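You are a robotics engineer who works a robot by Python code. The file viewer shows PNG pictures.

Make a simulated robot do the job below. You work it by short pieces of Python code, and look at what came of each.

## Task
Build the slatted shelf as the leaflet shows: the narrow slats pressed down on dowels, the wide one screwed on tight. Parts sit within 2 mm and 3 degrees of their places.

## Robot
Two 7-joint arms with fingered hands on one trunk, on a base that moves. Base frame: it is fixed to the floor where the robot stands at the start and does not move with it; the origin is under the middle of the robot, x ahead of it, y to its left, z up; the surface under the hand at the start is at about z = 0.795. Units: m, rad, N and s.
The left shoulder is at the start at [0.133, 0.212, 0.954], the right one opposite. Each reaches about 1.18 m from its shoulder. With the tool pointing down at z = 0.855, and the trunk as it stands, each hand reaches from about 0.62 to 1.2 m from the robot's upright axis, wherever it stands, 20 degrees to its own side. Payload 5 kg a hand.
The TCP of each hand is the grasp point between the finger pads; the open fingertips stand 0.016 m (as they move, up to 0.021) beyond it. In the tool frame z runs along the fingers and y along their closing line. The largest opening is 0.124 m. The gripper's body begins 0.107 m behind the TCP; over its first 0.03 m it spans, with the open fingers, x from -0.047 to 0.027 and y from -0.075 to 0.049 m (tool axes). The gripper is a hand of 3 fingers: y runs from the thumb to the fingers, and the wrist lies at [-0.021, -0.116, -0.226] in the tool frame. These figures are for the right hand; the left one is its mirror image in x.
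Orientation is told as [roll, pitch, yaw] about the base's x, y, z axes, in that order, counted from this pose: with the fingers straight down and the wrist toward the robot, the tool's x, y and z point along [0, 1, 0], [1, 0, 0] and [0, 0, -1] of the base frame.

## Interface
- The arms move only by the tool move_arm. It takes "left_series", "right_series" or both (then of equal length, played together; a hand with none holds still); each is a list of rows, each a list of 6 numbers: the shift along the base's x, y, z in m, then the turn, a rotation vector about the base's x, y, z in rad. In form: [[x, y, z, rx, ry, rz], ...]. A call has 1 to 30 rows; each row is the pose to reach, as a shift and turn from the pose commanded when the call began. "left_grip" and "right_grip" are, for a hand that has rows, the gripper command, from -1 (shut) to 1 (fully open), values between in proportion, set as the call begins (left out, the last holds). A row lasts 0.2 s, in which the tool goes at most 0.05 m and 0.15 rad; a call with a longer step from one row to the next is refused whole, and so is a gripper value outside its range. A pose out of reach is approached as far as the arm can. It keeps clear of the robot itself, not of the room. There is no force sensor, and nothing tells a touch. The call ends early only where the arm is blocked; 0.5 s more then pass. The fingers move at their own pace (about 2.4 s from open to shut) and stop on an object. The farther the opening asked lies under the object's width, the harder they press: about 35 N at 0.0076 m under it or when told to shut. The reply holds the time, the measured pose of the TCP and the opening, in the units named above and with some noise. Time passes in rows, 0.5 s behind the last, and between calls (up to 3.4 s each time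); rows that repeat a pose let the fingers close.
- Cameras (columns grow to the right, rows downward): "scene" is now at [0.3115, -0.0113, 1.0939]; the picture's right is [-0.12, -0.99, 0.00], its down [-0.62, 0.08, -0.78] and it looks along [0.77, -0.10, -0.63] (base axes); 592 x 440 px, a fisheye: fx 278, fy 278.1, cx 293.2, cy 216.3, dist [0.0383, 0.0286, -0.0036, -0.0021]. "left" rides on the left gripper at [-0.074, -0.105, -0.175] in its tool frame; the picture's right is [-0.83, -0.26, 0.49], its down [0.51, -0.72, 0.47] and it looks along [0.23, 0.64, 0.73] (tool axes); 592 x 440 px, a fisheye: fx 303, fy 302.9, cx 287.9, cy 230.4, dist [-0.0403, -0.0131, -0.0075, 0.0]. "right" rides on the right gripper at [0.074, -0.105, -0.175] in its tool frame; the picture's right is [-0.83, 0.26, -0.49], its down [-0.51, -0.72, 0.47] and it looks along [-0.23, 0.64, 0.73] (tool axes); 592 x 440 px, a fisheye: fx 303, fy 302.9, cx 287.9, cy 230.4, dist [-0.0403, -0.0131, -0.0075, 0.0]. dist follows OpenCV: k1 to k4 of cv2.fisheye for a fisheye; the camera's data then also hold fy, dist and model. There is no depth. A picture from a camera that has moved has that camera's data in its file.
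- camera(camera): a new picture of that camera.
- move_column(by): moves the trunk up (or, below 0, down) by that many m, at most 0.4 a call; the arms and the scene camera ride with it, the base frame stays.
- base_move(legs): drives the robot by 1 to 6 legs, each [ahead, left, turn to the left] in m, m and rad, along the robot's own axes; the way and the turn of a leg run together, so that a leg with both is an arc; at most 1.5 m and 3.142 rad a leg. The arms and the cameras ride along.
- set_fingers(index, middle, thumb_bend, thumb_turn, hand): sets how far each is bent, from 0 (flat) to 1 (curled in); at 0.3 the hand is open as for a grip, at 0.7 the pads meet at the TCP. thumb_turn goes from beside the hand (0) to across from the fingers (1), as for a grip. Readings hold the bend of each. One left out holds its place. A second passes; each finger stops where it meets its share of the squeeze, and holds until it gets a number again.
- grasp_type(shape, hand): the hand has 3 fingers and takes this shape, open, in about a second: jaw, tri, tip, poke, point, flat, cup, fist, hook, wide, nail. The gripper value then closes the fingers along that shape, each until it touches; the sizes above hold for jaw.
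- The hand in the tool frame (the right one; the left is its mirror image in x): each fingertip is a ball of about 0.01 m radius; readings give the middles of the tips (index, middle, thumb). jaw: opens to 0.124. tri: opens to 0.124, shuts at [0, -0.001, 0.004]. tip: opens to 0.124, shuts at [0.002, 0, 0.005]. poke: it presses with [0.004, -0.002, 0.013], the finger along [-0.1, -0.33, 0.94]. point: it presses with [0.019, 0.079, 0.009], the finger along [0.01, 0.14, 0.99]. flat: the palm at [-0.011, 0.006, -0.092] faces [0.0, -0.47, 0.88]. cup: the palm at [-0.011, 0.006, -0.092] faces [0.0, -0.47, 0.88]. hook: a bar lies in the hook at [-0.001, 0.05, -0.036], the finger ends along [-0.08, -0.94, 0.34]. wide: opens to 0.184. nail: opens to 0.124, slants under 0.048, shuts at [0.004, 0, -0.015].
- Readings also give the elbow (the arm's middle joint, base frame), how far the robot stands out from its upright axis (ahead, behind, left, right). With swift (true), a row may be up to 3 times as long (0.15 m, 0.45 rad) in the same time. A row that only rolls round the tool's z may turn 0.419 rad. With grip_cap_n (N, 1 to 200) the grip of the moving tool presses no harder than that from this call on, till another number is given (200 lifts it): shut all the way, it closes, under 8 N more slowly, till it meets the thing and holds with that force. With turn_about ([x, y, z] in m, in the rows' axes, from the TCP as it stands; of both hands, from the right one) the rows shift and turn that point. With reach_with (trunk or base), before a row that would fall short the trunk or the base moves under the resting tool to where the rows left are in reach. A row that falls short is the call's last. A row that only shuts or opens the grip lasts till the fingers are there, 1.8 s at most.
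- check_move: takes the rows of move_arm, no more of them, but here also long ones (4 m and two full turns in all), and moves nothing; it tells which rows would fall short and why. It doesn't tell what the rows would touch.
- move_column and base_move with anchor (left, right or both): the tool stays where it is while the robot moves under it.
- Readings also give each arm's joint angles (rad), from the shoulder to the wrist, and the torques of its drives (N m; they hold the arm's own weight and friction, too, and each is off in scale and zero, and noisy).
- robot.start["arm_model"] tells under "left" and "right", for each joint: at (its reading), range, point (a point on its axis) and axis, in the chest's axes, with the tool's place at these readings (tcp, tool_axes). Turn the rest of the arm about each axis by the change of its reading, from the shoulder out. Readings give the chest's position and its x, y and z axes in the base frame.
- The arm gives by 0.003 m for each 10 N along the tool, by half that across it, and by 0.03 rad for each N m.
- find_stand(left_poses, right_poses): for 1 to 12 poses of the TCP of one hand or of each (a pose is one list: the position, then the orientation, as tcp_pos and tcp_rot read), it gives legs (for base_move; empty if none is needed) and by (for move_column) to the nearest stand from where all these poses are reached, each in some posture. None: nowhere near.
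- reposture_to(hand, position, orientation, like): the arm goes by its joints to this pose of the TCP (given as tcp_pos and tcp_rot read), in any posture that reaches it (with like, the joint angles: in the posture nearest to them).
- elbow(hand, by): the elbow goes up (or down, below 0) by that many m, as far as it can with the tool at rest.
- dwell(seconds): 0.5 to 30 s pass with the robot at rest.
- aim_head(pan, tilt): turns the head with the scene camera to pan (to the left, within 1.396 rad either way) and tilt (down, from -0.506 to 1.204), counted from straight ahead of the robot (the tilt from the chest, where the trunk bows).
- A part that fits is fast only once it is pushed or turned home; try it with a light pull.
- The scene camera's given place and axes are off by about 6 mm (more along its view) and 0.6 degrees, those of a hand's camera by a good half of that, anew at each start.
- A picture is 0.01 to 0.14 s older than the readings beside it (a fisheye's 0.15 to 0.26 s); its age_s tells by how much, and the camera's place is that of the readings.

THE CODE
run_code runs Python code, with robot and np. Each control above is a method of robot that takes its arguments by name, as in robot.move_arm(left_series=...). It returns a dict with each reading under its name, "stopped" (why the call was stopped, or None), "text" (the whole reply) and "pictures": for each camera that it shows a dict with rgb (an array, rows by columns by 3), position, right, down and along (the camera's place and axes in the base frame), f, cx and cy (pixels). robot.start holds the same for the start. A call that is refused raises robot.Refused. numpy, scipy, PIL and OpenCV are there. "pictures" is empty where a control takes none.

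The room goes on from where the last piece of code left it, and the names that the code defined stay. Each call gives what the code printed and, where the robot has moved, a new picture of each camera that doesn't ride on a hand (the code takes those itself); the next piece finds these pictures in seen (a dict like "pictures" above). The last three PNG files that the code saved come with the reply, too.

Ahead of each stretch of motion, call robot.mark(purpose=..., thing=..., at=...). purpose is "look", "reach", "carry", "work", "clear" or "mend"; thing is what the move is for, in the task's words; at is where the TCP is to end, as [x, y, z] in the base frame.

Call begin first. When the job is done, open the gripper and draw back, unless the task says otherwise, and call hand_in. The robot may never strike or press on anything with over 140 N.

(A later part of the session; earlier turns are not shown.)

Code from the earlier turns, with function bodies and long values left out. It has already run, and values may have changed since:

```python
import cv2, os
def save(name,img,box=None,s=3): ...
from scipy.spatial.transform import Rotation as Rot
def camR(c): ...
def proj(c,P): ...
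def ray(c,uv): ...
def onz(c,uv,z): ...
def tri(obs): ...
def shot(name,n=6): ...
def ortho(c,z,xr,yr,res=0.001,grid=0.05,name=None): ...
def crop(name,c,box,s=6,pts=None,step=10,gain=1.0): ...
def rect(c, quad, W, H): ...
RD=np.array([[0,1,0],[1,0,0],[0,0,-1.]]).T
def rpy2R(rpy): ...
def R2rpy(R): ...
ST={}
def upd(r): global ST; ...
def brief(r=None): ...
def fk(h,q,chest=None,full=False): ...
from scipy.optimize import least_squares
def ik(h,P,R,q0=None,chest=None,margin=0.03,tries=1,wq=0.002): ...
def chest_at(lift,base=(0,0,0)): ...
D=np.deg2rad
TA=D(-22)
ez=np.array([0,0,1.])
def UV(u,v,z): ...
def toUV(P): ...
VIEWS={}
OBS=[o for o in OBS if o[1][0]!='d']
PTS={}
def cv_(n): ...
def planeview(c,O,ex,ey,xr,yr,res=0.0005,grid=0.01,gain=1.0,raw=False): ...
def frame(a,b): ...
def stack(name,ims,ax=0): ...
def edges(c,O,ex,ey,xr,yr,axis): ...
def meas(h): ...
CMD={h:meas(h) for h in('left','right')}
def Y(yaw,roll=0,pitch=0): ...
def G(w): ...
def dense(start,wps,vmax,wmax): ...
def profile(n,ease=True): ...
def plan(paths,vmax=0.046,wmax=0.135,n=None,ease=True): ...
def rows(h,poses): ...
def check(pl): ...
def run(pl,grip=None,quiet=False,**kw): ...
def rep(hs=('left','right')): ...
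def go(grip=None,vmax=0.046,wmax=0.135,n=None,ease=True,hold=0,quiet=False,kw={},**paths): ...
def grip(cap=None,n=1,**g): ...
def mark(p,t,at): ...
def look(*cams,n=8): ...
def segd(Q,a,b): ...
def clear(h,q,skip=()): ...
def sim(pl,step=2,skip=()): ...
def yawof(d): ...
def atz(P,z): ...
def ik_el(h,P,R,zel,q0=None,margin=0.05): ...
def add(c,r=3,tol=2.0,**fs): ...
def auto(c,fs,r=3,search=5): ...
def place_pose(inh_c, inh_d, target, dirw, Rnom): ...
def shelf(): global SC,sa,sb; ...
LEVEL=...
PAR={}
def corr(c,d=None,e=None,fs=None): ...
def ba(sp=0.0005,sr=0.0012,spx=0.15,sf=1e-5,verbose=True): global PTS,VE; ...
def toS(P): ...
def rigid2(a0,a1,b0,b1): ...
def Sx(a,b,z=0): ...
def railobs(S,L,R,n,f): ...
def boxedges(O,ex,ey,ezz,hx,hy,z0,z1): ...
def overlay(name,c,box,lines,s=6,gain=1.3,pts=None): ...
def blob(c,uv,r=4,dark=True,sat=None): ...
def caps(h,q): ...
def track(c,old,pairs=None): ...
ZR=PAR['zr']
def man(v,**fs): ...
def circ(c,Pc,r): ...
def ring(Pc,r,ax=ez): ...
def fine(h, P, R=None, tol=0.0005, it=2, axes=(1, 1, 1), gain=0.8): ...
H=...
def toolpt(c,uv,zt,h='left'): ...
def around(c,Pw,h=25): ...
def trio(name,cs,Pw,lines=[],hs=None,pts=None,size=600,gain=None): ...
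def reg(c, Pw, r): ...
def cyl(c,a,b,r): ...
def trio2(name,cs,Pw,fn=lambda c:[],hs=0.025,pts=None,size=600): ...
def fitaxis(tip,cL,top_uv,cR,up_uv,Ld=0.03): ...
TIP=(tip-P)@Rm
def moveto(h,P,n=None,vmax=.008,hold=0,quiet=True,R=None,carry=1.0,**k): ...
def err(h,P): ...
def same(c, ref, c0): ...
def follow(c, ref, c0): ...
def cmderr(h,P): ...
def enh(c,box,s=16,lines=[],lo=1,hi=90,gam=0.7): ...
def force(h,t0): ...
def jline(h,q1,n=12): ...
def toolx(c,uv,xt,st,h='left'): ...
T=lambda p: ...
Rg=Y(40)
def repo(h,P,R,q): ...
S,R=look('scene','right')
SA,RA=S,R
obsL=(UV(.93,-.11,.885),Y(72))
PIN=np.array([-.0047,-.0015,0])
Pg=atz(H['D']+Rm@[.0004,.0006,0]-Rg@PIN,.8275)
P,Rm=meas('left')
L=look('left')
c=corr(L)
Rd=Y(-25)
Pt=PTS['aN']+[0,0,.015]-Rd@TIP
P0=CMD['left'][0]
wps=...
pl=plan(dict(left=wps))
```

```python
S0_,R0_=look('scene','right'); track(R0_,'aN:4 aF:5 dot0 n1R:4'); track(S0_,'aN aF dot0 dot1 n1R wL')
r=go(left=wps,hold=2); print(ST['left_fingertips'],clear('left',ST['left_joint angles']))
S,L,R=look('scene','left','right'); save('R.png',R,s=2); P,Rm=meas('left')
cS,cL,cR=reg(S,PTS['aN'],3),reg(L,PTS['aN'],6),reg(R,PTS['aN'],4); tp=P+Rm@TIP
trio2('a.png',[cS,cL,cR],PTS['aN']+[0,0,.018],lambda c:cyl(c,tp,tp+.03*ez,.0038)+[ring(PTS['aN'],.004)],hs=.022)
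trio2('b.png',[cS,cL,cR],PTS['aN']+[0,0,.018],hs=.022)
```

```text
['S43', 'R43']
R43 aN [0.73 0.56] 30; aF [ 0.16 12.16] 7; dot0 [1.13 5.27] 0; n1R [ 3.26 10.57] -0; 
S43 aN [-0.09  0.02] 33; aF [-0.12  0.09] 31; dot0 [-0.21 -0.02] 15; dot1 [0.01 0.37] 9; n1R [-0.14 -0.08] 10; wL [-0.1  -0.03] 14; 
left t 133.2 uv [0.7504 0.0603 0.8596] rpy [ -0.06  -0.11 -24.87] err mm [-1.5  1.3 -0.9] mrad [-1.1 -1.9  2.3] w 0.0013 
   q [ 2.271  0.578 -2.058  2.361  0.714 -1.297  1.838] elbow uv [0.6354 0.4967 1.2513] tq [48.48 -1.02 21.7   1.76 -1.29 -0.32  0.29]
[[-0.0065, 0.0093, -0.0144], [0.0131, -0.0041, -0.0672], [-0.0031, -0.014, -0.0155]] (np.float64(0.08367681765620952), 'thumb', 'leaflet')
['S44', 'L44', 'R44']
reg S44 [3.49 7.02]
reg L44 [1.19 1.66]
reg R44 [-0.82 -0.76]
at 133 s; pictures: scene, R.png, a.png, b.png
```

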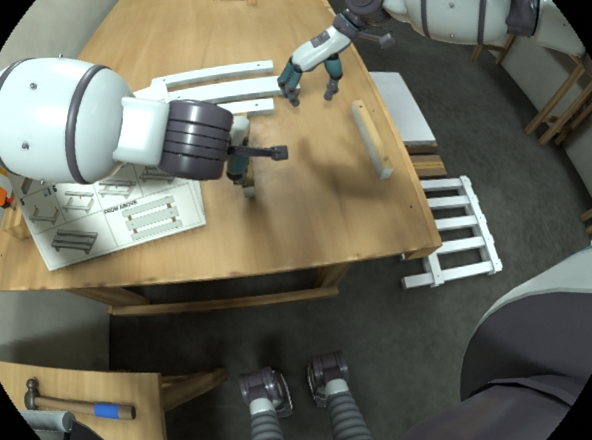

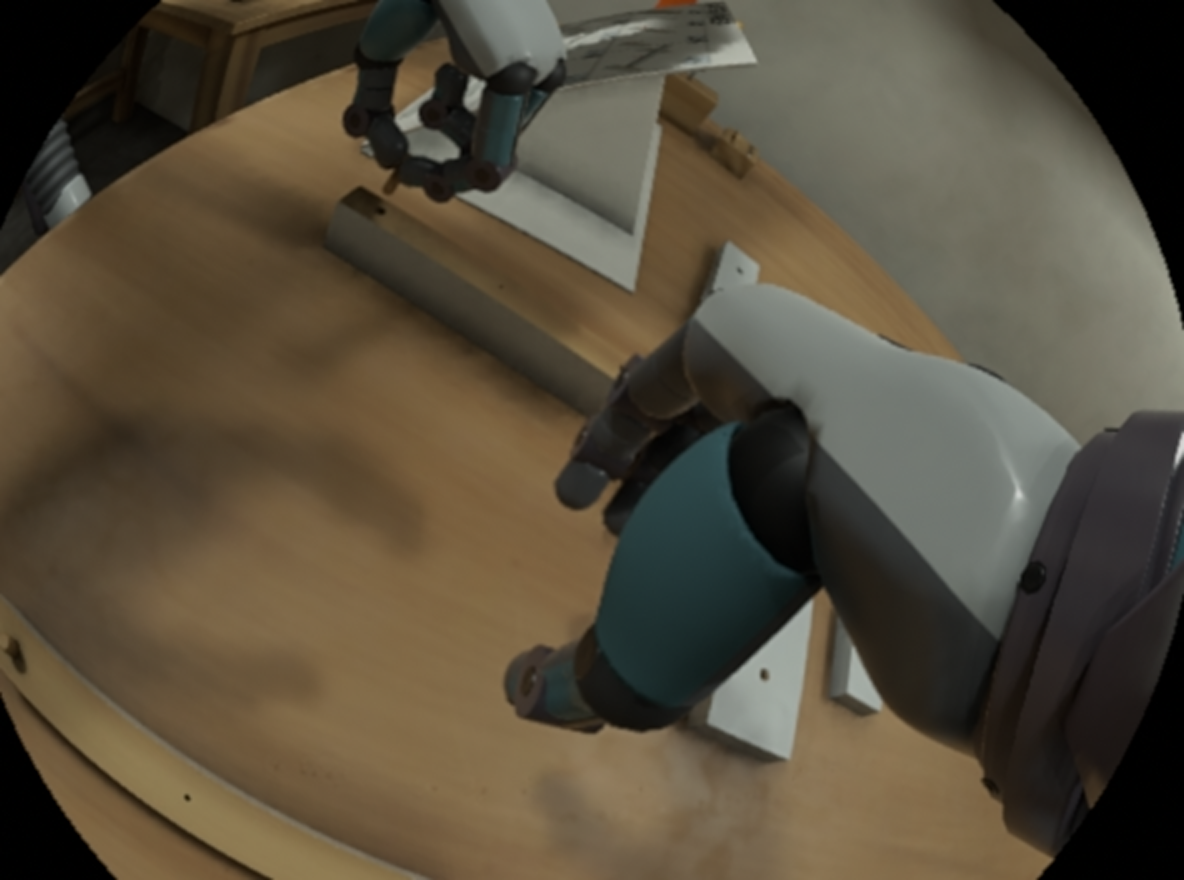

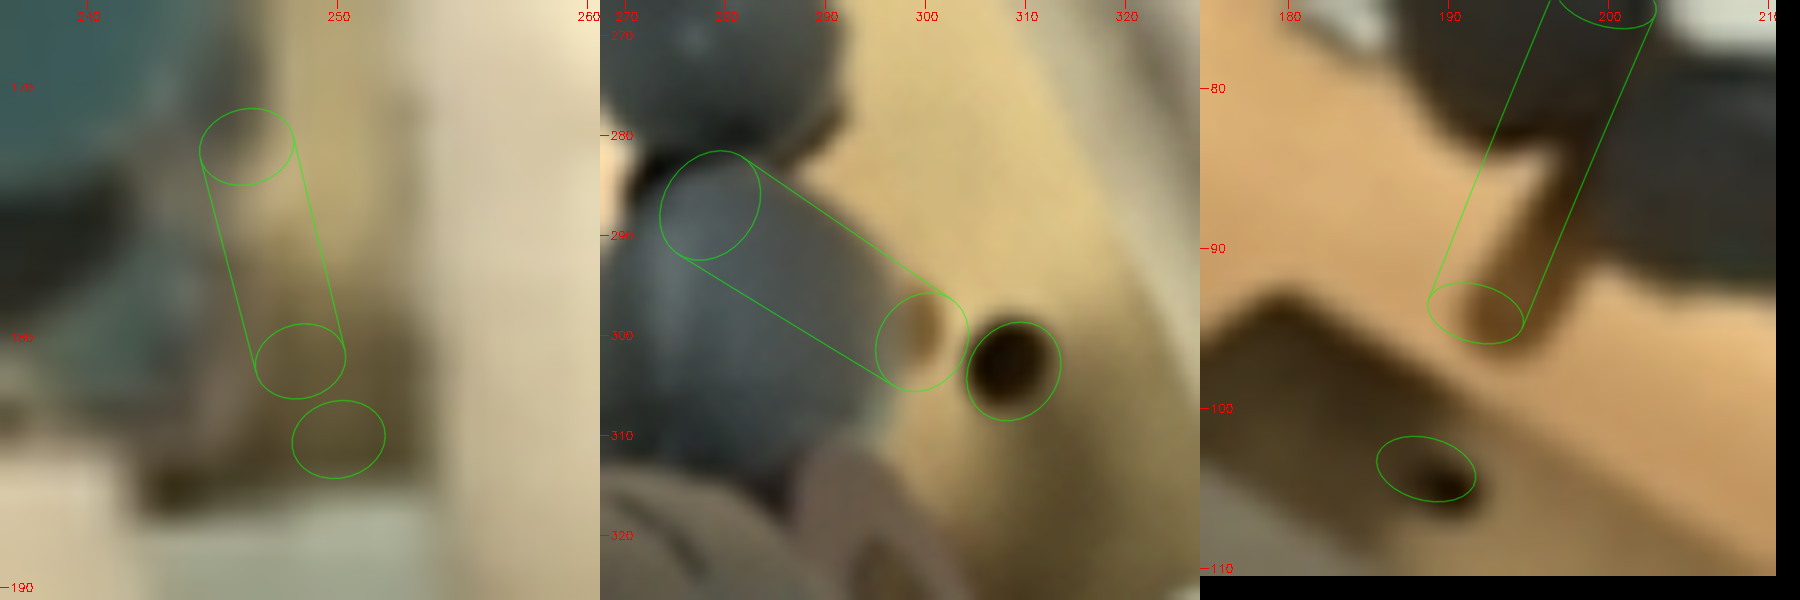

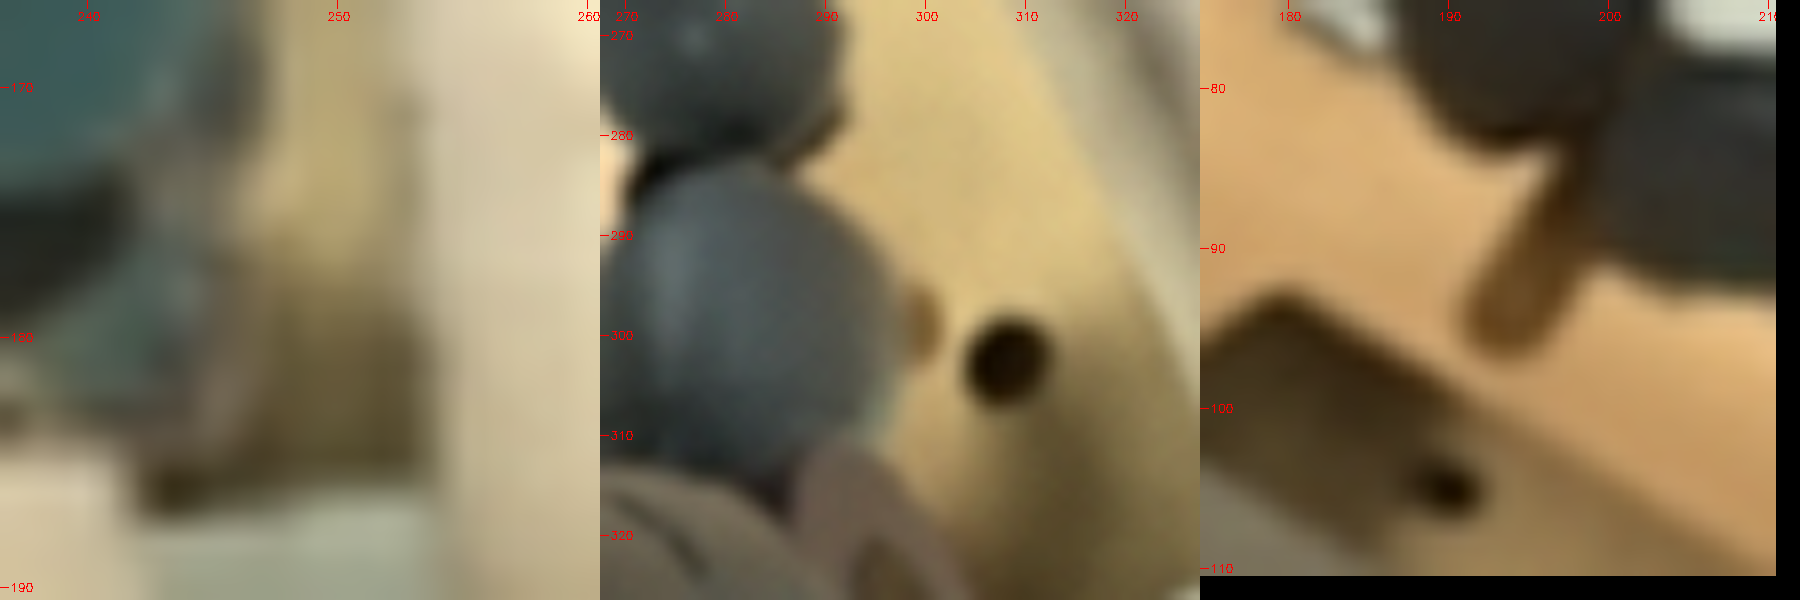

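```python
OBS[:]=[o for o in OBS if not(o[0]=='R43' and o[1] in('aF','dot0','n1R'))]
def regm(c,Pw,b):
    cc=dict(cv_(c)); p=proj(cc,Pw); print('regm',c['name'],np.round(np.array(b)-p,2))
    Q=Rot.from_rotvec(np.cross(ray(cc,np.array(b,float)),ray(cc,p))).as_matrix()
    for k in('right','down','along'): cc[k]=Q@cc[k]
    return cc
cR0=reg(R0_,PTS['aN'],4); cR=follow(R,cR0,R0_); print(proj(cR,PTS['aN']))
cL=regm(L,PTS['aN'],(308.2,302.7)); Lr,Rr_=L,R
tip,e=tri([(cL,(297.3,298)),(cR,(193.8,95.0))]); TIP=(tip-P)@Rm; print(TIP,toS(tip)-toS(PTS['aN']),e)
ax,e=fitaxis(tip,cL,(274.5,283.5),cR,(198.2,86.5),.03); print(np.rad2deg(-ax@Rm),e)
Pin=P+(PTS['aN']-tip)
def approach(h,Pin,dz=.002,tol=.6,tries=3):
    go(**{h:[(Pin+[0,0,dz+.001],CMD[h][1])]},vmax=.008,quiet=True); print(err(h,Pin))
    for i in range(tries):
        if np.linalg.norm(err(h,Pin)[:2])<tol: break
        e=(Pin-meas(h)[0])*[1,1,0]
        go(**{h:[(atz(CMD[h][0]+0.5*e,Pin[2]+dz),CMD[h][1])]},n=1,quiet=True); print(err(h,Pin),cmderr(h,Pin))
mark('work','dowel',Pin-[0,0,.015])
approach('left',Pin)
```

```text
reg R43 [0.73 0.56]
[190.1905 105.1188]
regm L44 [0.54 0.73]
[-0.0041 -0.002   0.0095] [-0.61  1.22 15.51] [array([0.6, 0.2]), array([ 0.3, -0.1])]
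[-2.241  -2.4877 57.1979] [-0.0042 -0.0036  0.0089]
[1.19 1.23 2.8 ]
[-1.02  0.    0.5 ] [-0.59 -0.62  2.  ]
[1.03 0.21 0.9 ] [-0.08 -0.62  2.  ]
[-0.21  0.4   1.9 ] [-0.6  -0.73  2.  ]
at 135 s; pictures: scene
```

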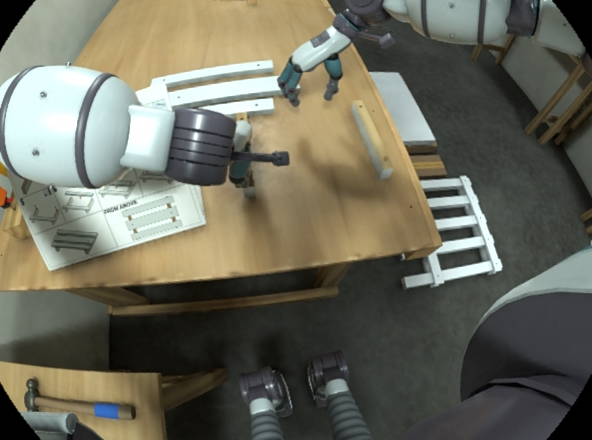

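```python
t0=np.array(ST['left_joint torques'])
r=go(left=[(atz(CMD['left'][0],Pin[2]-.005),CMD['left'][1])],n=3,ease=False,quiet=True); print(err('left',Pin),force('left',t0),ST['left_fingertips'])
S,L,R=look('scene','left','right'); P,Rm=meas('left')
cL2=follow(L,cL,Lr); cR2=follow(R,cR,Rr_); tp=P+Rm@TIP
trio2('a.png',[cv_(S),cL2,cR2],PTS['aN']+[0,0,.008],lambda c:cyl(c,tp,tp+.03*ez,.0038)+[ring(PTS['aN'],.004)]+boxedges((PTS['aN']+PTS['aF'])/2,sa,sb,ez,.115,.0125,-.04,0),hs=.03)
stack('b.png',[enh(cR2,(174,82,210,118),lo=0,hi=55),enh(L,(262,268,310,316),s=12,hi=70)],1)
```

```text
[ 0.01 -0.8  -4.3 ] [0.2 0.6 0.4] [[-0.0065, 0.0093, -0.0144], [0.0131, -0.0041, -0.0672], [-0.0031, -0.014, -0.0155]]
['S45', 'L45', 'R45']
at 136 s; pictures: scene, a.png, b.png
```

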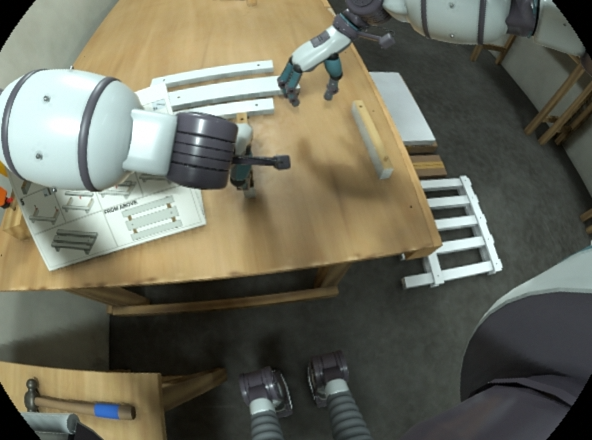

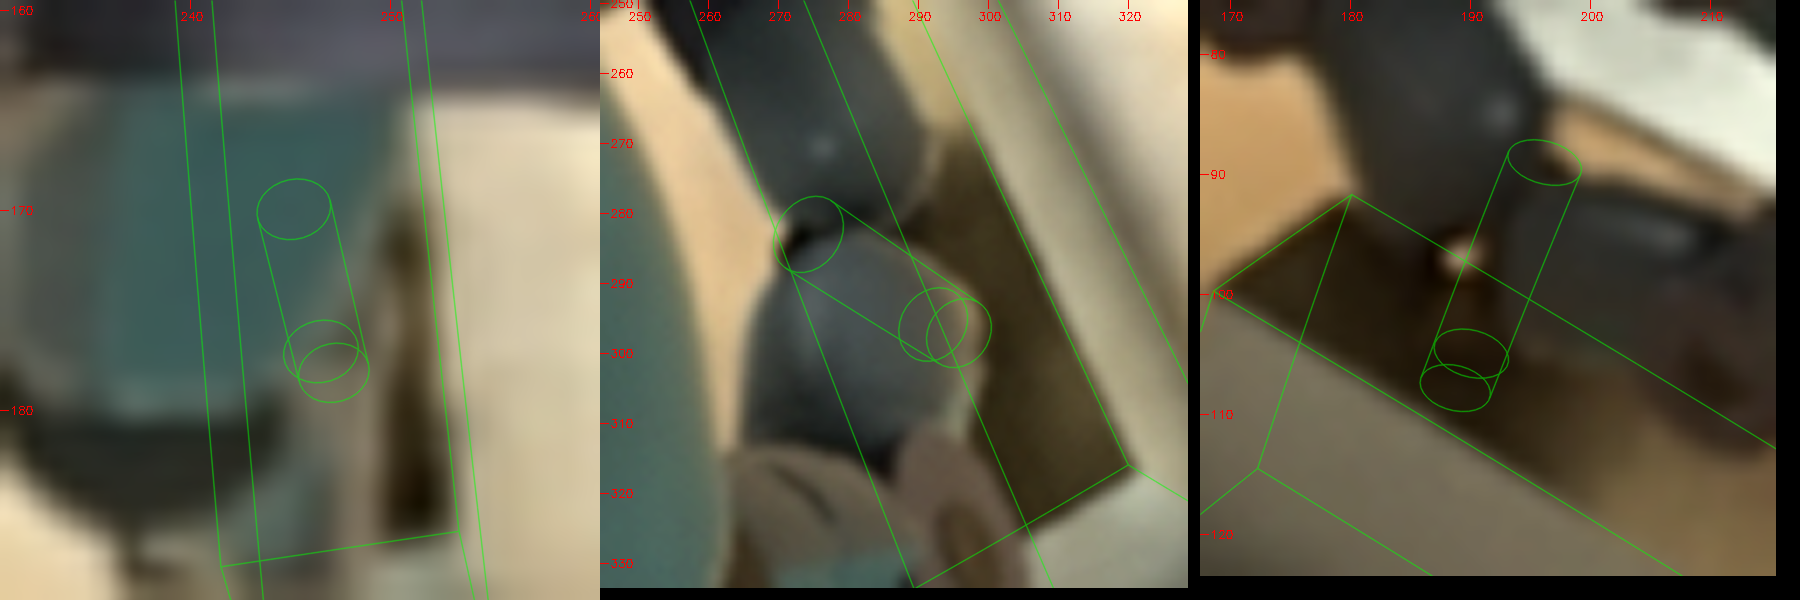

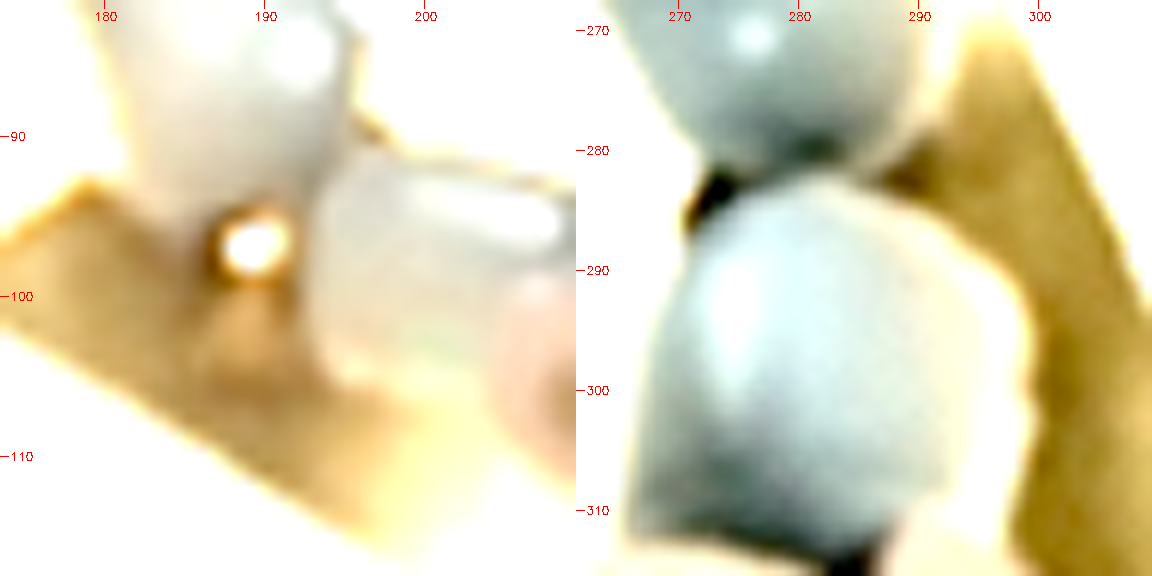

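```python
def seat(Pin,zs=(.830,.820),depth=.0118):
    Rc=CMD['left'][1]; t0=np.array(ST['left_joint torques'])
    go(left=[(atz(CMD['left'][0],Pin[2]-depth),Rc)],n=2,ease=False,quiet=True); print('in',err('left',Pin),force('left',t0),ST['left_fingertips'])
    run({'left':[CMD['left']]},dict(left=G(.016)),quiet=True)
    go(left=[(atz(Pin,.854),Rc)],n=2,quiet=True)
    run({'left':[CMD['left']]},dict(left=-1),quiet=True,grip_cap_n=20); print('shut',err('left',Pin),ST['left_fingertips'])
    t0=np.array(ST['left_joint torques'])
    for k,z in enumerate(zs):
        r=go(left=[(atz(Pin,z),Rc)],n=5 if k==0 else 2,quiet=True,ease=False); tp=np.array(ST['left_fingertips'])
        print(z,'contact %.4f'%(ST['left_tcp_pos'][2]-tp[[0,2],2].mean()),err('left',Pin),force('left',t0),r['stopped'])
        if r['stopped']: break
seat(Pin)
mark('clear','dowel',atz(Pin,.89))
r=go(left=[(atz(Pin,.85),CMD['left'][1]),(atz(Pin,.895)+.01*sb,CMD['left'][1])],vmax=.02,hold=1,grip=None)
S,L,R=look('scene','left','right'); P,Rm=meas('left'); b0=PTS['aN']
cL2=follow(L,cL,Lr); cR2=follow(R,cR,Rr_)
trio2('a.png',[cv_(S),cL2,cR2],b0+[0,0,.008],lambda c:cyl(c,b0,b0+.012*ez,.004)+boxedges((PTS['aN']+PTS['aF'])/2,sa,sb,ez,.115,.0125,-.04,0),hs=.03)
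trio2('b.png',[cv_(S),cL2,cR2],b0+[0,0,.008],hs=.02)
```

```text
in [ -0.47  -1.82 -10.9 ] [-0.1 -1.2  2. ] [[-0.006, 0.0096, -0.0145], [0.0131, -0.0041, -0.0672], [-0.0031, -0.014, -0.0155]]
shut [-1.12  0.28  9.3 ] [[-0.007, 0.006, -0.0147], [0.0132, -0.0055, -0.0595], [-0.0035, -0.0092, -0.0163]]
0.83 contact 0.8587 [-2.42 -2.   -2.8 ] [-4.5  4.8 38.3] None
0.82 contact 0.8556 [-1.11 -1.52 -6.4 ] [-7.1  6.4 52.6] None
left t 144.5 uv [0.7517 0.0685 0.8961] rpy [ -0.11  -0.17 -24.81] err mm [ 1.  -0.6  1.1] mrad [-2.1 -2.9  3.3] w 0.0003 
   q [ 2.325  0.618 -2.018  2.389  0.789 -1.297  1.792] elbow uv [0.6219 0.5115 1.2736] tq [47.36 -1.38 20.92  0.22 -1.12 -0.09  0.28]
['S46', 'L46', 'R46']
at 147 s; pictures: scene, a.png, b.png
```

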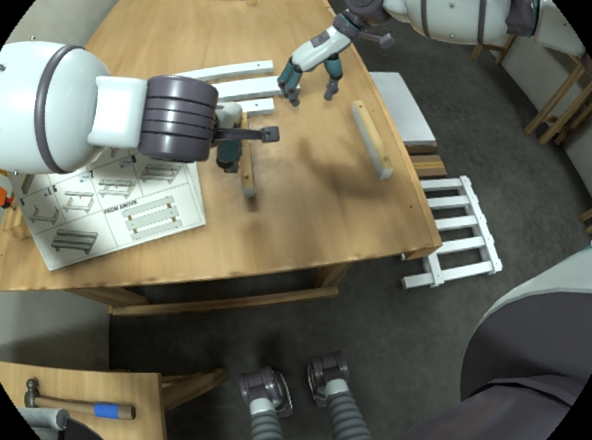

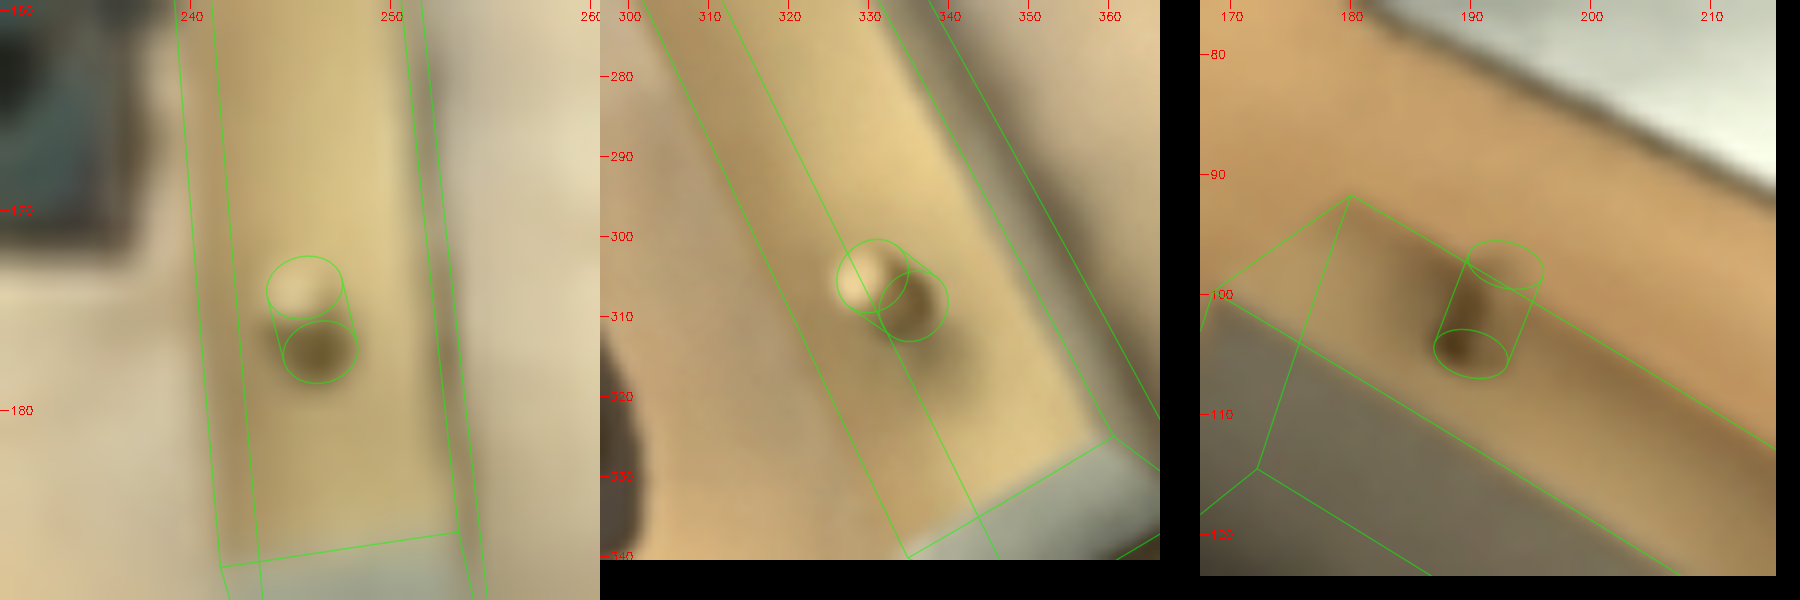

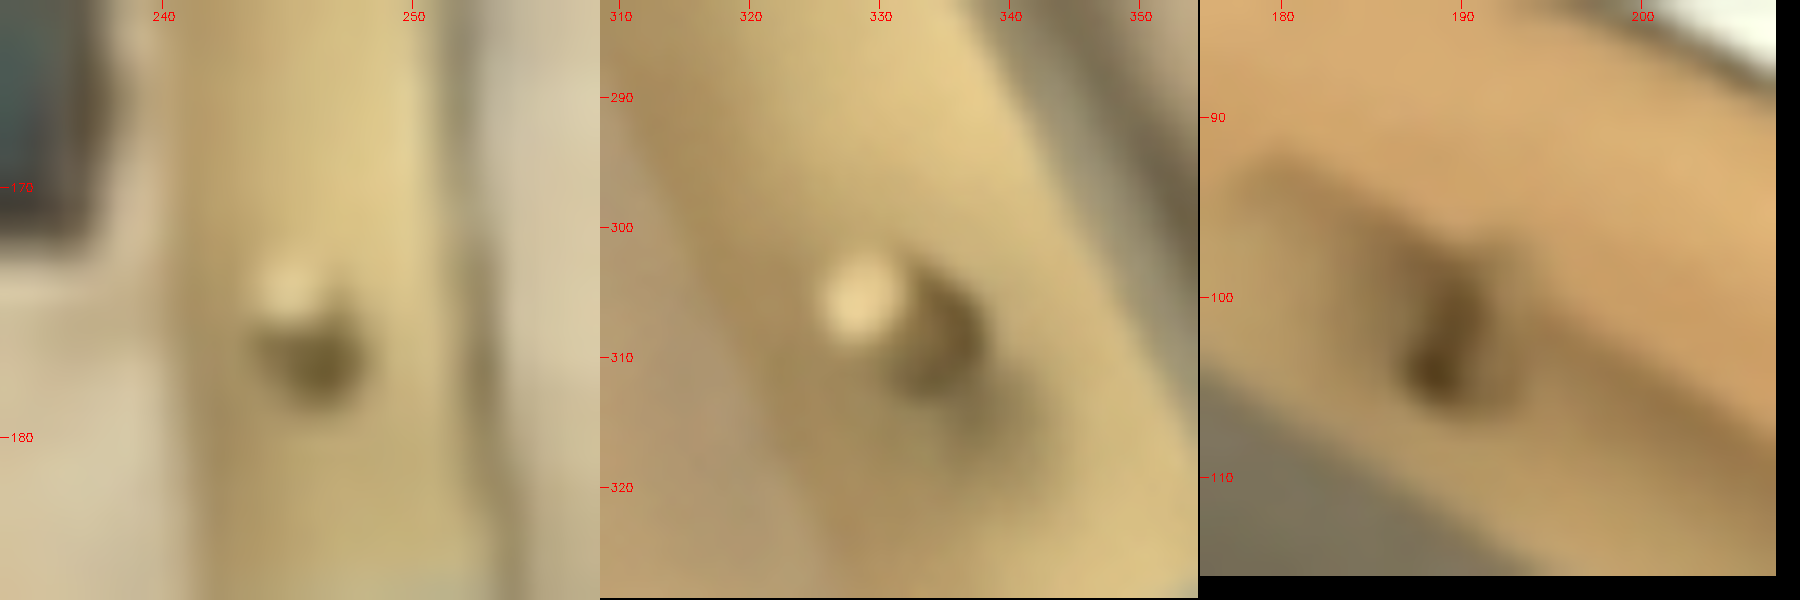

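```python
from scipy.ndimage import map_coordinates
def boxpts(hx,hy,hz,n=(24,3,3)):
    # edge samples of a box with its top at z=0: point, direction, the two face normals
    out=[]
    for s in(-1,1):
        for z,nz in((0,1),(-hz,-1)):
            for t in np.linspace(-.93,.93,n[0]): out.append(([t*hx,s*hy,z],[1,0,0],[0,s,0],[0,0,nz]))
            for t in np.linspace(-.55,.55,n[1]): out.append(([s*hx,t*hy,z],[0,1,0],[s,0,0],[0,0,nz]))
        for s2 in(-1,1):
            for t in np.linspace(.25,.75,n[2]): out.append(([s*hx,s2*hy,-t*hz],[0,0,1],[s,0,0],[0,s2,0]))
    return [np.array([o[i] for o in out],float) for i in range(4)]
def edgeobs(c,O,Rb,model,rng=3,thr=4,mask=None,bottom=False):
    p,d,n1,n2=model; W=O+p@Rb.T; v=c['position']-W; v/=np.linalg.norm(v,axis=1,keepdims=True)
    f1=((n1@Rb.T)*v).sum(1); f2=((n2@Rb.T)*v).sum(1)
    vis=(np.maximum(f1,f2)>0.15)&~((np.minimum(f1,f2)>0)&(np.minimum(f1,f2)<0.15))
    if not bottom: vis&=n2[:,2]>-0.5
    uv=proj(c,W); tg=proj(c,W+1e-3*d@Rb.T)-uv; tg/=np.linalg.norm(tg,axis=1,keepdims=True); nr=np.stack([-tg[:,1],tg[:,0]],1)
    vis&=(uv[:,0]>5)&(uv[:,0]<586)&(uv[:,1]>5)&(uv[:,1]<434)&(np.hypot(uv[:,0]-296,uv[:,1]-220)<315)
    if mask is not None: vis&=mask(p,uv)
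    ts=np.arange(-rng-1,rng+1.01,.2); res=[]
    for i in np.where(vis)[0]:
        Q=uv[i]+ts[:,None,None]*nr[i]+np.array([-1,0,1.])[None,:,None]*tg[i]
        pr=np.stack([map_coordinates(c['f32'][...,k],[Q[...,1],Q[...,0]],order=1).mean(1) for k in range(3)],1)
        g=np.linalg.norm(pr[5:]-pr[:-5],axis=1); tt=(ts[5:]+ts[:-5])/2; j=g.argmax()
        if g[j]<thr or j<2 or j>len(g)-3: continue
        m=np.abs(tt-tt[j])<1.3; w=np.clip(g-0.6*g[j],0,None)*m
        res.append((i,uv[i]+nr[i]*(w*tt).sum()/w.sum(),nr[i],min(1,g[j]/15)))
    return res
def fitbox(cs,O,Rb,model,dof='xyr',holes=(),masks=None,its=3,rng=3,bottom=False,verbose=True,prior=None):
    O=np.array(O); idx={'xyr':[0,1,5],'all':[0,1,2,3,4,5],'xyzr':[0,1,2,5],'xyzpr':[0,1,2,4,5]}[dof]
    for it in range(its):
        ob=[edgeobs(c,O,Rb,model,rng if it==0 else 2,mask=None if masks is None else masks[k],bottom=bottom) for k,c in enumerate(cs)]
        def pose(x):
            y=np.zeros(6); y[idx]=x; return O+Rb@y[:3],Rb@Rot.from_rotvec(y[3:]).as_matrix()
        def f(x,det=False):
            o,Rr=pose(x); out=[]
            for c,e in zip(cs,ob):
                if not e: out.append(np.zeros(0)); continue
                uv=proj(c,o+model[0][[k[0] for k in e]]@Rr.T); out.append(((uv-np.array([k[1] for k in e]))*np.array([k[2] for k in e])).sum(1)*np.array([k[3] for k in e]))
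            for c,pl_,uv in holes: out.append(3*(proj(c,o+Rr@np.array(pl_))-uv))
            return out if det else np.concatenate(out+[x*20])
        s=least_squares(f,np.zeros(len(idx)),loss='cauchy',f_scale=.35,x_scale=1e-3); dd=f(s.x,True); O,Rb=pose(s.x)
    if verbose: print([(len(d),np.round(np.median(np.abs(d)),2)) for d in dd if len(d)],'sd',np.round(0.25*np.sqrt(np.diag(np.linalg.inv(s.jac.T@s.jac)))*1e3,2))
    return O,Rb
RAIL=boxpts(.115,.0125,.04)
def Rz(a): return Rot.from_euler('z',a).as_matrix()
RS=np.stack([sa,sb,ez],1)
def ends(O,Rb,h=.09): return toS([O-h*Rb[:,0],O+h*Rb[:,0]])
track(SA,'dot0 dot1 aN n1R aF wL wR n2R'); track(RA,'dot0 dot1 n1R aF')
track(R,'wR:4 n1L'); track(S,'dot0 dot1')
OBS[:]=[o for o in OBS if o[1] not in('hC',)]
for c_ in(SA,RA): track(c_,{'cF':(PTS['bF']+.002*sa,3 if c_ is SA else 5)})
track(RA,{'cM':(PTS['bM']+.002*sa,3)}); add(R,cM=(93.5,398.7)); add(R0_,cM=(93.5,398.7)); track(R0_,'wR:4 n1L aM'); LEVEL['rail']+=['cF','cM']
sa0,sb0,SC0=sa.copy(),sb.copy(),SC.copy()
ba(verbose=39); print(toS([PTS[k] for k in('aN','aF','cM','cF')]))
ZR=PAR['zr']
for nm,O0,css in[('left',atz((PTS['aN']+PTS['aF'])/2,ZR),[[S],[L],[R],[SA]]),('right',atz(PTS['cM'],ZR),[[SA],[RA],[S],[SA,RA]])]:
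    for cs in css:
        O,Rb=fitbox([cv_(c_) for c_ in cs],O0,RS,RAIL); print(nm,[c_['name'] for c_ in cs],ends(O,Rb).ravel())
```

```text
S39 dot0 [0.02 0.05] 17; dot1 [0.   0.14] 13; aN [ 0.17 -0.18] 35; n1R [-0.09 -0.09] 10; aF [ 0.01 -0.04] 30; wL [-0.02 -0.01] 12; wR [-0.13 -0.01] 22; n2R [0.01 0.18] -4; 
R39 dot0 [0.54 0.64] 14; dot1 [0.41 0.92] 29; n1R [0.07 0.77] 18; aF [ 2.06 -4.53] 5; 
R46 wR [0.25 0.89] 45; n1L [0.07 0.63] 20; 
S46 dot0 [-0.18 -0.07] 15; dot1 [0.05 0.39] 9; 
S39 cF [0.39 0.61] 15; 
R39 cF [-1.12  0.04] 21; 
R39 cM [ 2.98 -9.24] 2; 
Traceback (most recent call last):
  File "code75", line 54, in <module>
    track(RA,{'cM':(PTS['bM']+.002*sa,3)}); add(R,cM=(93.5,398.7)); add(R0_,cM=(93.5,398.7)); track(R0_,'wR:4 n1L aM'); LEVEL['rail']+=['cF','cM']
                                                                                              ~~~~~^^^^^^^^^^^^^^^^^^^
  File "code39", line 4, in track
    if isinstance(pairs,str): pairs={k.split(':')[0]:(PTS[k.split(':')[0]],int(k.split(':')[1]) if ':' in k else 3) for k in pairs.split()}
                                                      ~~~^^^^^^^^^^^^^^^^^
KeyError: 'aM'
at 147 s; pictures: none, as the robot has not moved
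```

```python
def drop(v,*fs): OBS[:]=[o for o in OBS if not(o[0]==v and o[1] in fs)]
drop('R39','aF','cM'); drop('S39','n2R'); drop('S3','n2R')
def track(c,pairs,tol=None,mind=6):
    if isinstance(pairs,str): pairs={k.split(':')[0]:(PTS[k.split(':')[0]],int(k.split(':')[1]) if ':' in k else 3) for k in pairs.split() if k.split(':')[0] in PTS}
    print(c['name'],end=' '); g=c['f32'].mean(2)
    for new,(o,rr) in pairs.items():
      try:
        p=proj(cv_(c),o); dog=cv2.GaussianBlur(g,(0,0),rr*1.3)-cv2.GaussianBlur(g,(0,0),rr*0.4)
        u,v=np.round(p).astype(int); s=int(rr); w=dog[v-s:v+s+1,u-s:u+s+1]; i,j=np.unravel_index(w.argmax(),w.shape)
        b=blob(c,(u-s+j,v-s+i),rr); ok=w.max()>mind and np.linalg.norm(b-p)<(tol or rr*.8)
        print(new,np.round(b-p,2),'%.0f'%w.max(),'' if ok else 'REJ',end='; ')
        if ok: drop(c['name'],new); OBS.append((c['name'],new,b))
      except Exception as e: print(new,'failed',end='; ')
    print()
track(R0_,'wR:4 n1L'); LEVEL['rail']+=['cF','cM']; add(RA,cM=(235,114.3),r=2); add(S,cF=(363.3,109.7))
ba(verbose=39); print(toS([PTS[k] for k in('aN','aF','cM','cF')]))
ZR=PAR['zr']
for nm,O0,css in[('left',atz((PTS['aN']+PTS['aF'])/2,ZR),[[S],[L],[R],[SA]]),('right',atz(PTS['cM'],ZR),[[SA],[RA],[S],[SA,RA]])]:
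    for cs in css:
        O,Rb=fitbox([cv_(c_) for c_ in cs],O0,RS,RAIL); print(nm,[c_['name'] for c_ in cs],ends(O,Rb).ravel())
```

```text
R43 wR [0.35 0.89] 45 ; n1L [-0.03  0.46] 20 ; 
skip cF [367.7643 108.9794] (363.3, 109.7)
cost 129.7 [0.1797 0.3091 0.8349 0.813  0.7952] [0.2  0.35 1.92 1.93 1.93]
scene [ 2.1  1.4  1.6  2.1  5.  -1.8] +- [0.9 1.1 1.8 0.9 1.  0.9]
left [-1.3 -0.4  1.2 -1.   5.  -7.2] +- [1.  1.  1.5 1.5 1.5 1.1]
right [ 2.1  0.9 -1.5 -5.4  1.8 -2. ] +- [1.1 1.1 1.5 0.9 0.8 0.9]
R39 5 rms 0.05 max 0.09 [-0.2 -0.3 -0.4  1.1 -0.1 -0.2]
R43 4 rms 0.11 max 0.19 [-0.4 -0.2 -0.   0.4  0.1 -0.5]
R46 3 rms 0.01 max 0.02 [-0.2 -0.4 -0.1  0.5 -0.1  0.1]
S39 8 rms 0.08 max 0.17 [-0.1  0.   0.  -0.   0.1 -0.1]
S43 6 rms 0.09 max 0.24 [ 0.  -0.  -0.   0.1  0.3 -0.2]
S46 2 rms 0.15 max 0.22 [ 0.   0.  -0.1  0.3  0.1 -0.1]
[[ -90.09  155.48    0.1 ]
 [  89.62  155.5     0.18]
 [   0.4  -153.37    0.07]
 [  90.22 -151.96    0.09]]
[(27, np.float64(0.25))] sd [0.53 0.27 2.73]
left ['S46'] [-90.48 154.44   0.1   89.09 142.01   0.1 ]
[(32, np.float64(0.05))] sd [0.16 0.08 1.35]
left ['L46'] [-90.67 156.08   0.1   89.33 155.3    0.1 ]
[(35, np.float64(0.03))] sd [0.37 0.12 1.8 ]
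left ['R46'] [-90.39 156.59   0.1   89.6  155.4    0.1 ]
[(31, np.float64(0.12))] sd [0.44 0.17 2.16]
left ['S39'] [-90.66 155.07   0.1   89.34 155.21   0.1 ]
[(54, np.float64(0.17))] sd [0.33 0.16 2.22]
right ['S39'] [ -89.23 -155.38    0.1    90.73 -151.91    0.1 ]
[(56, np.float64(0.09))] sd [0.24 0.1  1.51]
right ['R39'] [ -89.66 -155.39    0.1    90.31 -152.47    0.1 ]
[(59, np.float64(0.19))] sd [0.34 0.17 2.09]
right ['S46'] [ -88.46 -155.45    0.1    91.51 -152.28    0.1 ]
[(55, np.float64(0.19)), (56, np.float64(0.09))] sd [0.2  0.08 1.26]
right ['S39', 'R39'] [ -89.47 -155.38    0.1    90.51 -152.34    0.1 ]
at 147 s; pictures: none, as the robot has not moved
```

```python
def RU(yaw,roll=0,pitch=0): # turn about the table's axes: pitch about v, roll about u, then yaw (deg, from the table's u)
    return Rz(TA+D(yaw))@Rot.from_euler('x',D(roll)).as_matrix()@Rot.from_euler('y',D(pitch)).as_matrix()@RD
for u,v,z in[(.80,-.05,1.05),(.85,-.08,1.05),(.80,-.1,1.0)]:
  for yw in(0,):
    qr,er=ik('right',UV(u,v,z),RU(yw,90),tries=1,margin=.05); ql,el=ik('left',UV(u,v,z+.088),RU(yw,-90),tries=1,margin=.05)
    print(u,v,z,yw,'R',np.round(qr,2),'%.1f'%(er*1e3),toUV(fk('right',qr,full=True)[2][3]),clear('right',qr),'\n    L',np.round(ql,2),'%.1f'%(el*1e3),toUV(fk('left',ql,full=True)[2][3]),clear('left',ql))
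waitL=(UV(.82,.06,1.14),RU(0,-90))
pl=plan(dict(left=[(UV(.76,.05,1.0),RU(0,-25)),waitL])); sim(pl); check(pl)
```

```text
0.8 -0.05 1.05 0 R [-1.1   1.79  1.16  2.35  1.93  0.4   0.91] 0.1 [ 0.4936 -0.6474  1.1761] (np.float64(0.21754604132481026), 'fing', 'leaflet') 
    L [ 1.46  0.79 -1.07  2.31  0.42 -0.43  2.35] 0.0 [0.5112 0.5657 0.998 ] (np.float64(0.12767224037567676), 'elb', 'leaflet')
0.85 -0.08 1.05 0 R [-1.08  1.79  1.18  2.23  1.65  0.35  1.23] 0.2 [ 0.4954 -0.6468  1.1799] (np.float64(0.24606659537845751), 'fing', 'leaflet') 
    L [ 1.51  0.68 -1.09  2.18  0.47 -0.41  2.29] 0.0 [0.5514 0.53   0.9941] (np.float64(0.1011927950219857), 'elb', 'leaflet')
0.8 -0.1 1.0 0 R [-1.03  1.74  0.97  2.27  1.52  0.46  1.25] 0.1 [ 0.4694 -0.6572  1.1793] (np.float64(0.2576860769065781), 'fing', 'leaflet') 
    L [ 1.34  0.66 -1.07  2.26  0.3  -0.46  2.31] 0.0 [0.5196 0.5158 0.9368] (np.float64(0.08492820302160298), 'elb', 'leaflet')
left ['92 fing/le', '111 fing/le', '118 fing/le', '121 fing/le', '120 fing/le', '110 fing/le', '100 hand/le', '100 hand/le'] 
  q [ 1.5958  1.0587 -1.19    2.2497  0.6224 -0.1316  2.289 ] elbow [0.441  0.6401 1.0831]
every row is in reach
left fingertips at the last pose, as now bent (base frame): [[0.793, -0.24, 1.147], [0.806, -0.186, 1.127], [0.781, -0.232, 1.142]]
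at 149 s; pictures: scene
```

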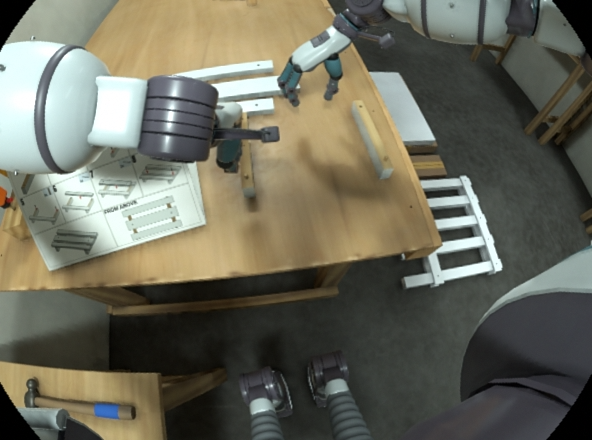

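```python
waitL=(UV(.79,.22,1.14),RU(0,-45))
cc=PTS['cM']; Rr0=Y(yawof(sa)+1+90)
pl=plan(dict(left=[(UV(.755,.09,1.02),RU(0,-15)),waitL],right=[(atz(cc,.895)+.01*sa,Rr0),(atz(cc,.87),Rr0)])); sim(pl)
mark('reach','second rail',atz(cc,.822))
r=run({h:p+[p[-1]] for h,p in pl.items()},dict(right=G(.05)))
r=upd(robot.grasp_type(shape='jaw',hand='left'))
S,L,R=look('scene','left','right'); save('L.png',L,s=2); save('R.png',R,s=2)
```

```text
left ['80 fing/le', '89 fing/le', '87 fing/le', '95 upper/wa', '92 upper/wa'] 
  q [ 2.4434  1.3267 -1.7395  2.2422  1.6875 -0.6807  1.0926] elbow [0.3407 0.6832 1.2433]
right ['271 fing/le', '314 fing/le', '354 fing/le', '366 fing/le', '365 fing/le'] 
  q [-0.775   1.9091  1.0198  1.8762  2.1923 -0.9192 -1.1837] elbow [ 0.5433 -0.6221  1.2298]
left t 152.0 uv [0.7902 0.2201 1.141 ] rpy [-44.98  -0.11 -22.17] err mm [0.2 0.1 1. ] mrad [ 0.4 -2.  -3. ] w 0.0003 
   q [ 2.452  1.328 -1.754  2.244  1.688 -0.675  1.091] elbow uv [0.3406 0.6857 1.2454] tq [ 32.95 -12.94  24.55  -3.21  -0.05   1.83   0.27]
right t 152.0 uv [ 0.8523 -0.2492  0.8701] rpy [-0.23 -0.06 71.1 ] err mm [1.9 0.8 0.1] mrad [ 1.2 -3.9  0.4] w 0.0476 
   q [-0.77   1.916  1.004  1.871  2.201 -0.909 -1.196] elbow uv [ 0.5459 -0.6178  1.2332] tq [22.32  9.87 13.62 -0.87  1.34  0.61  0.15]
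['S47', 'L47', 'R47']
at 155 s; pictures: scene, L.png, R.png
```

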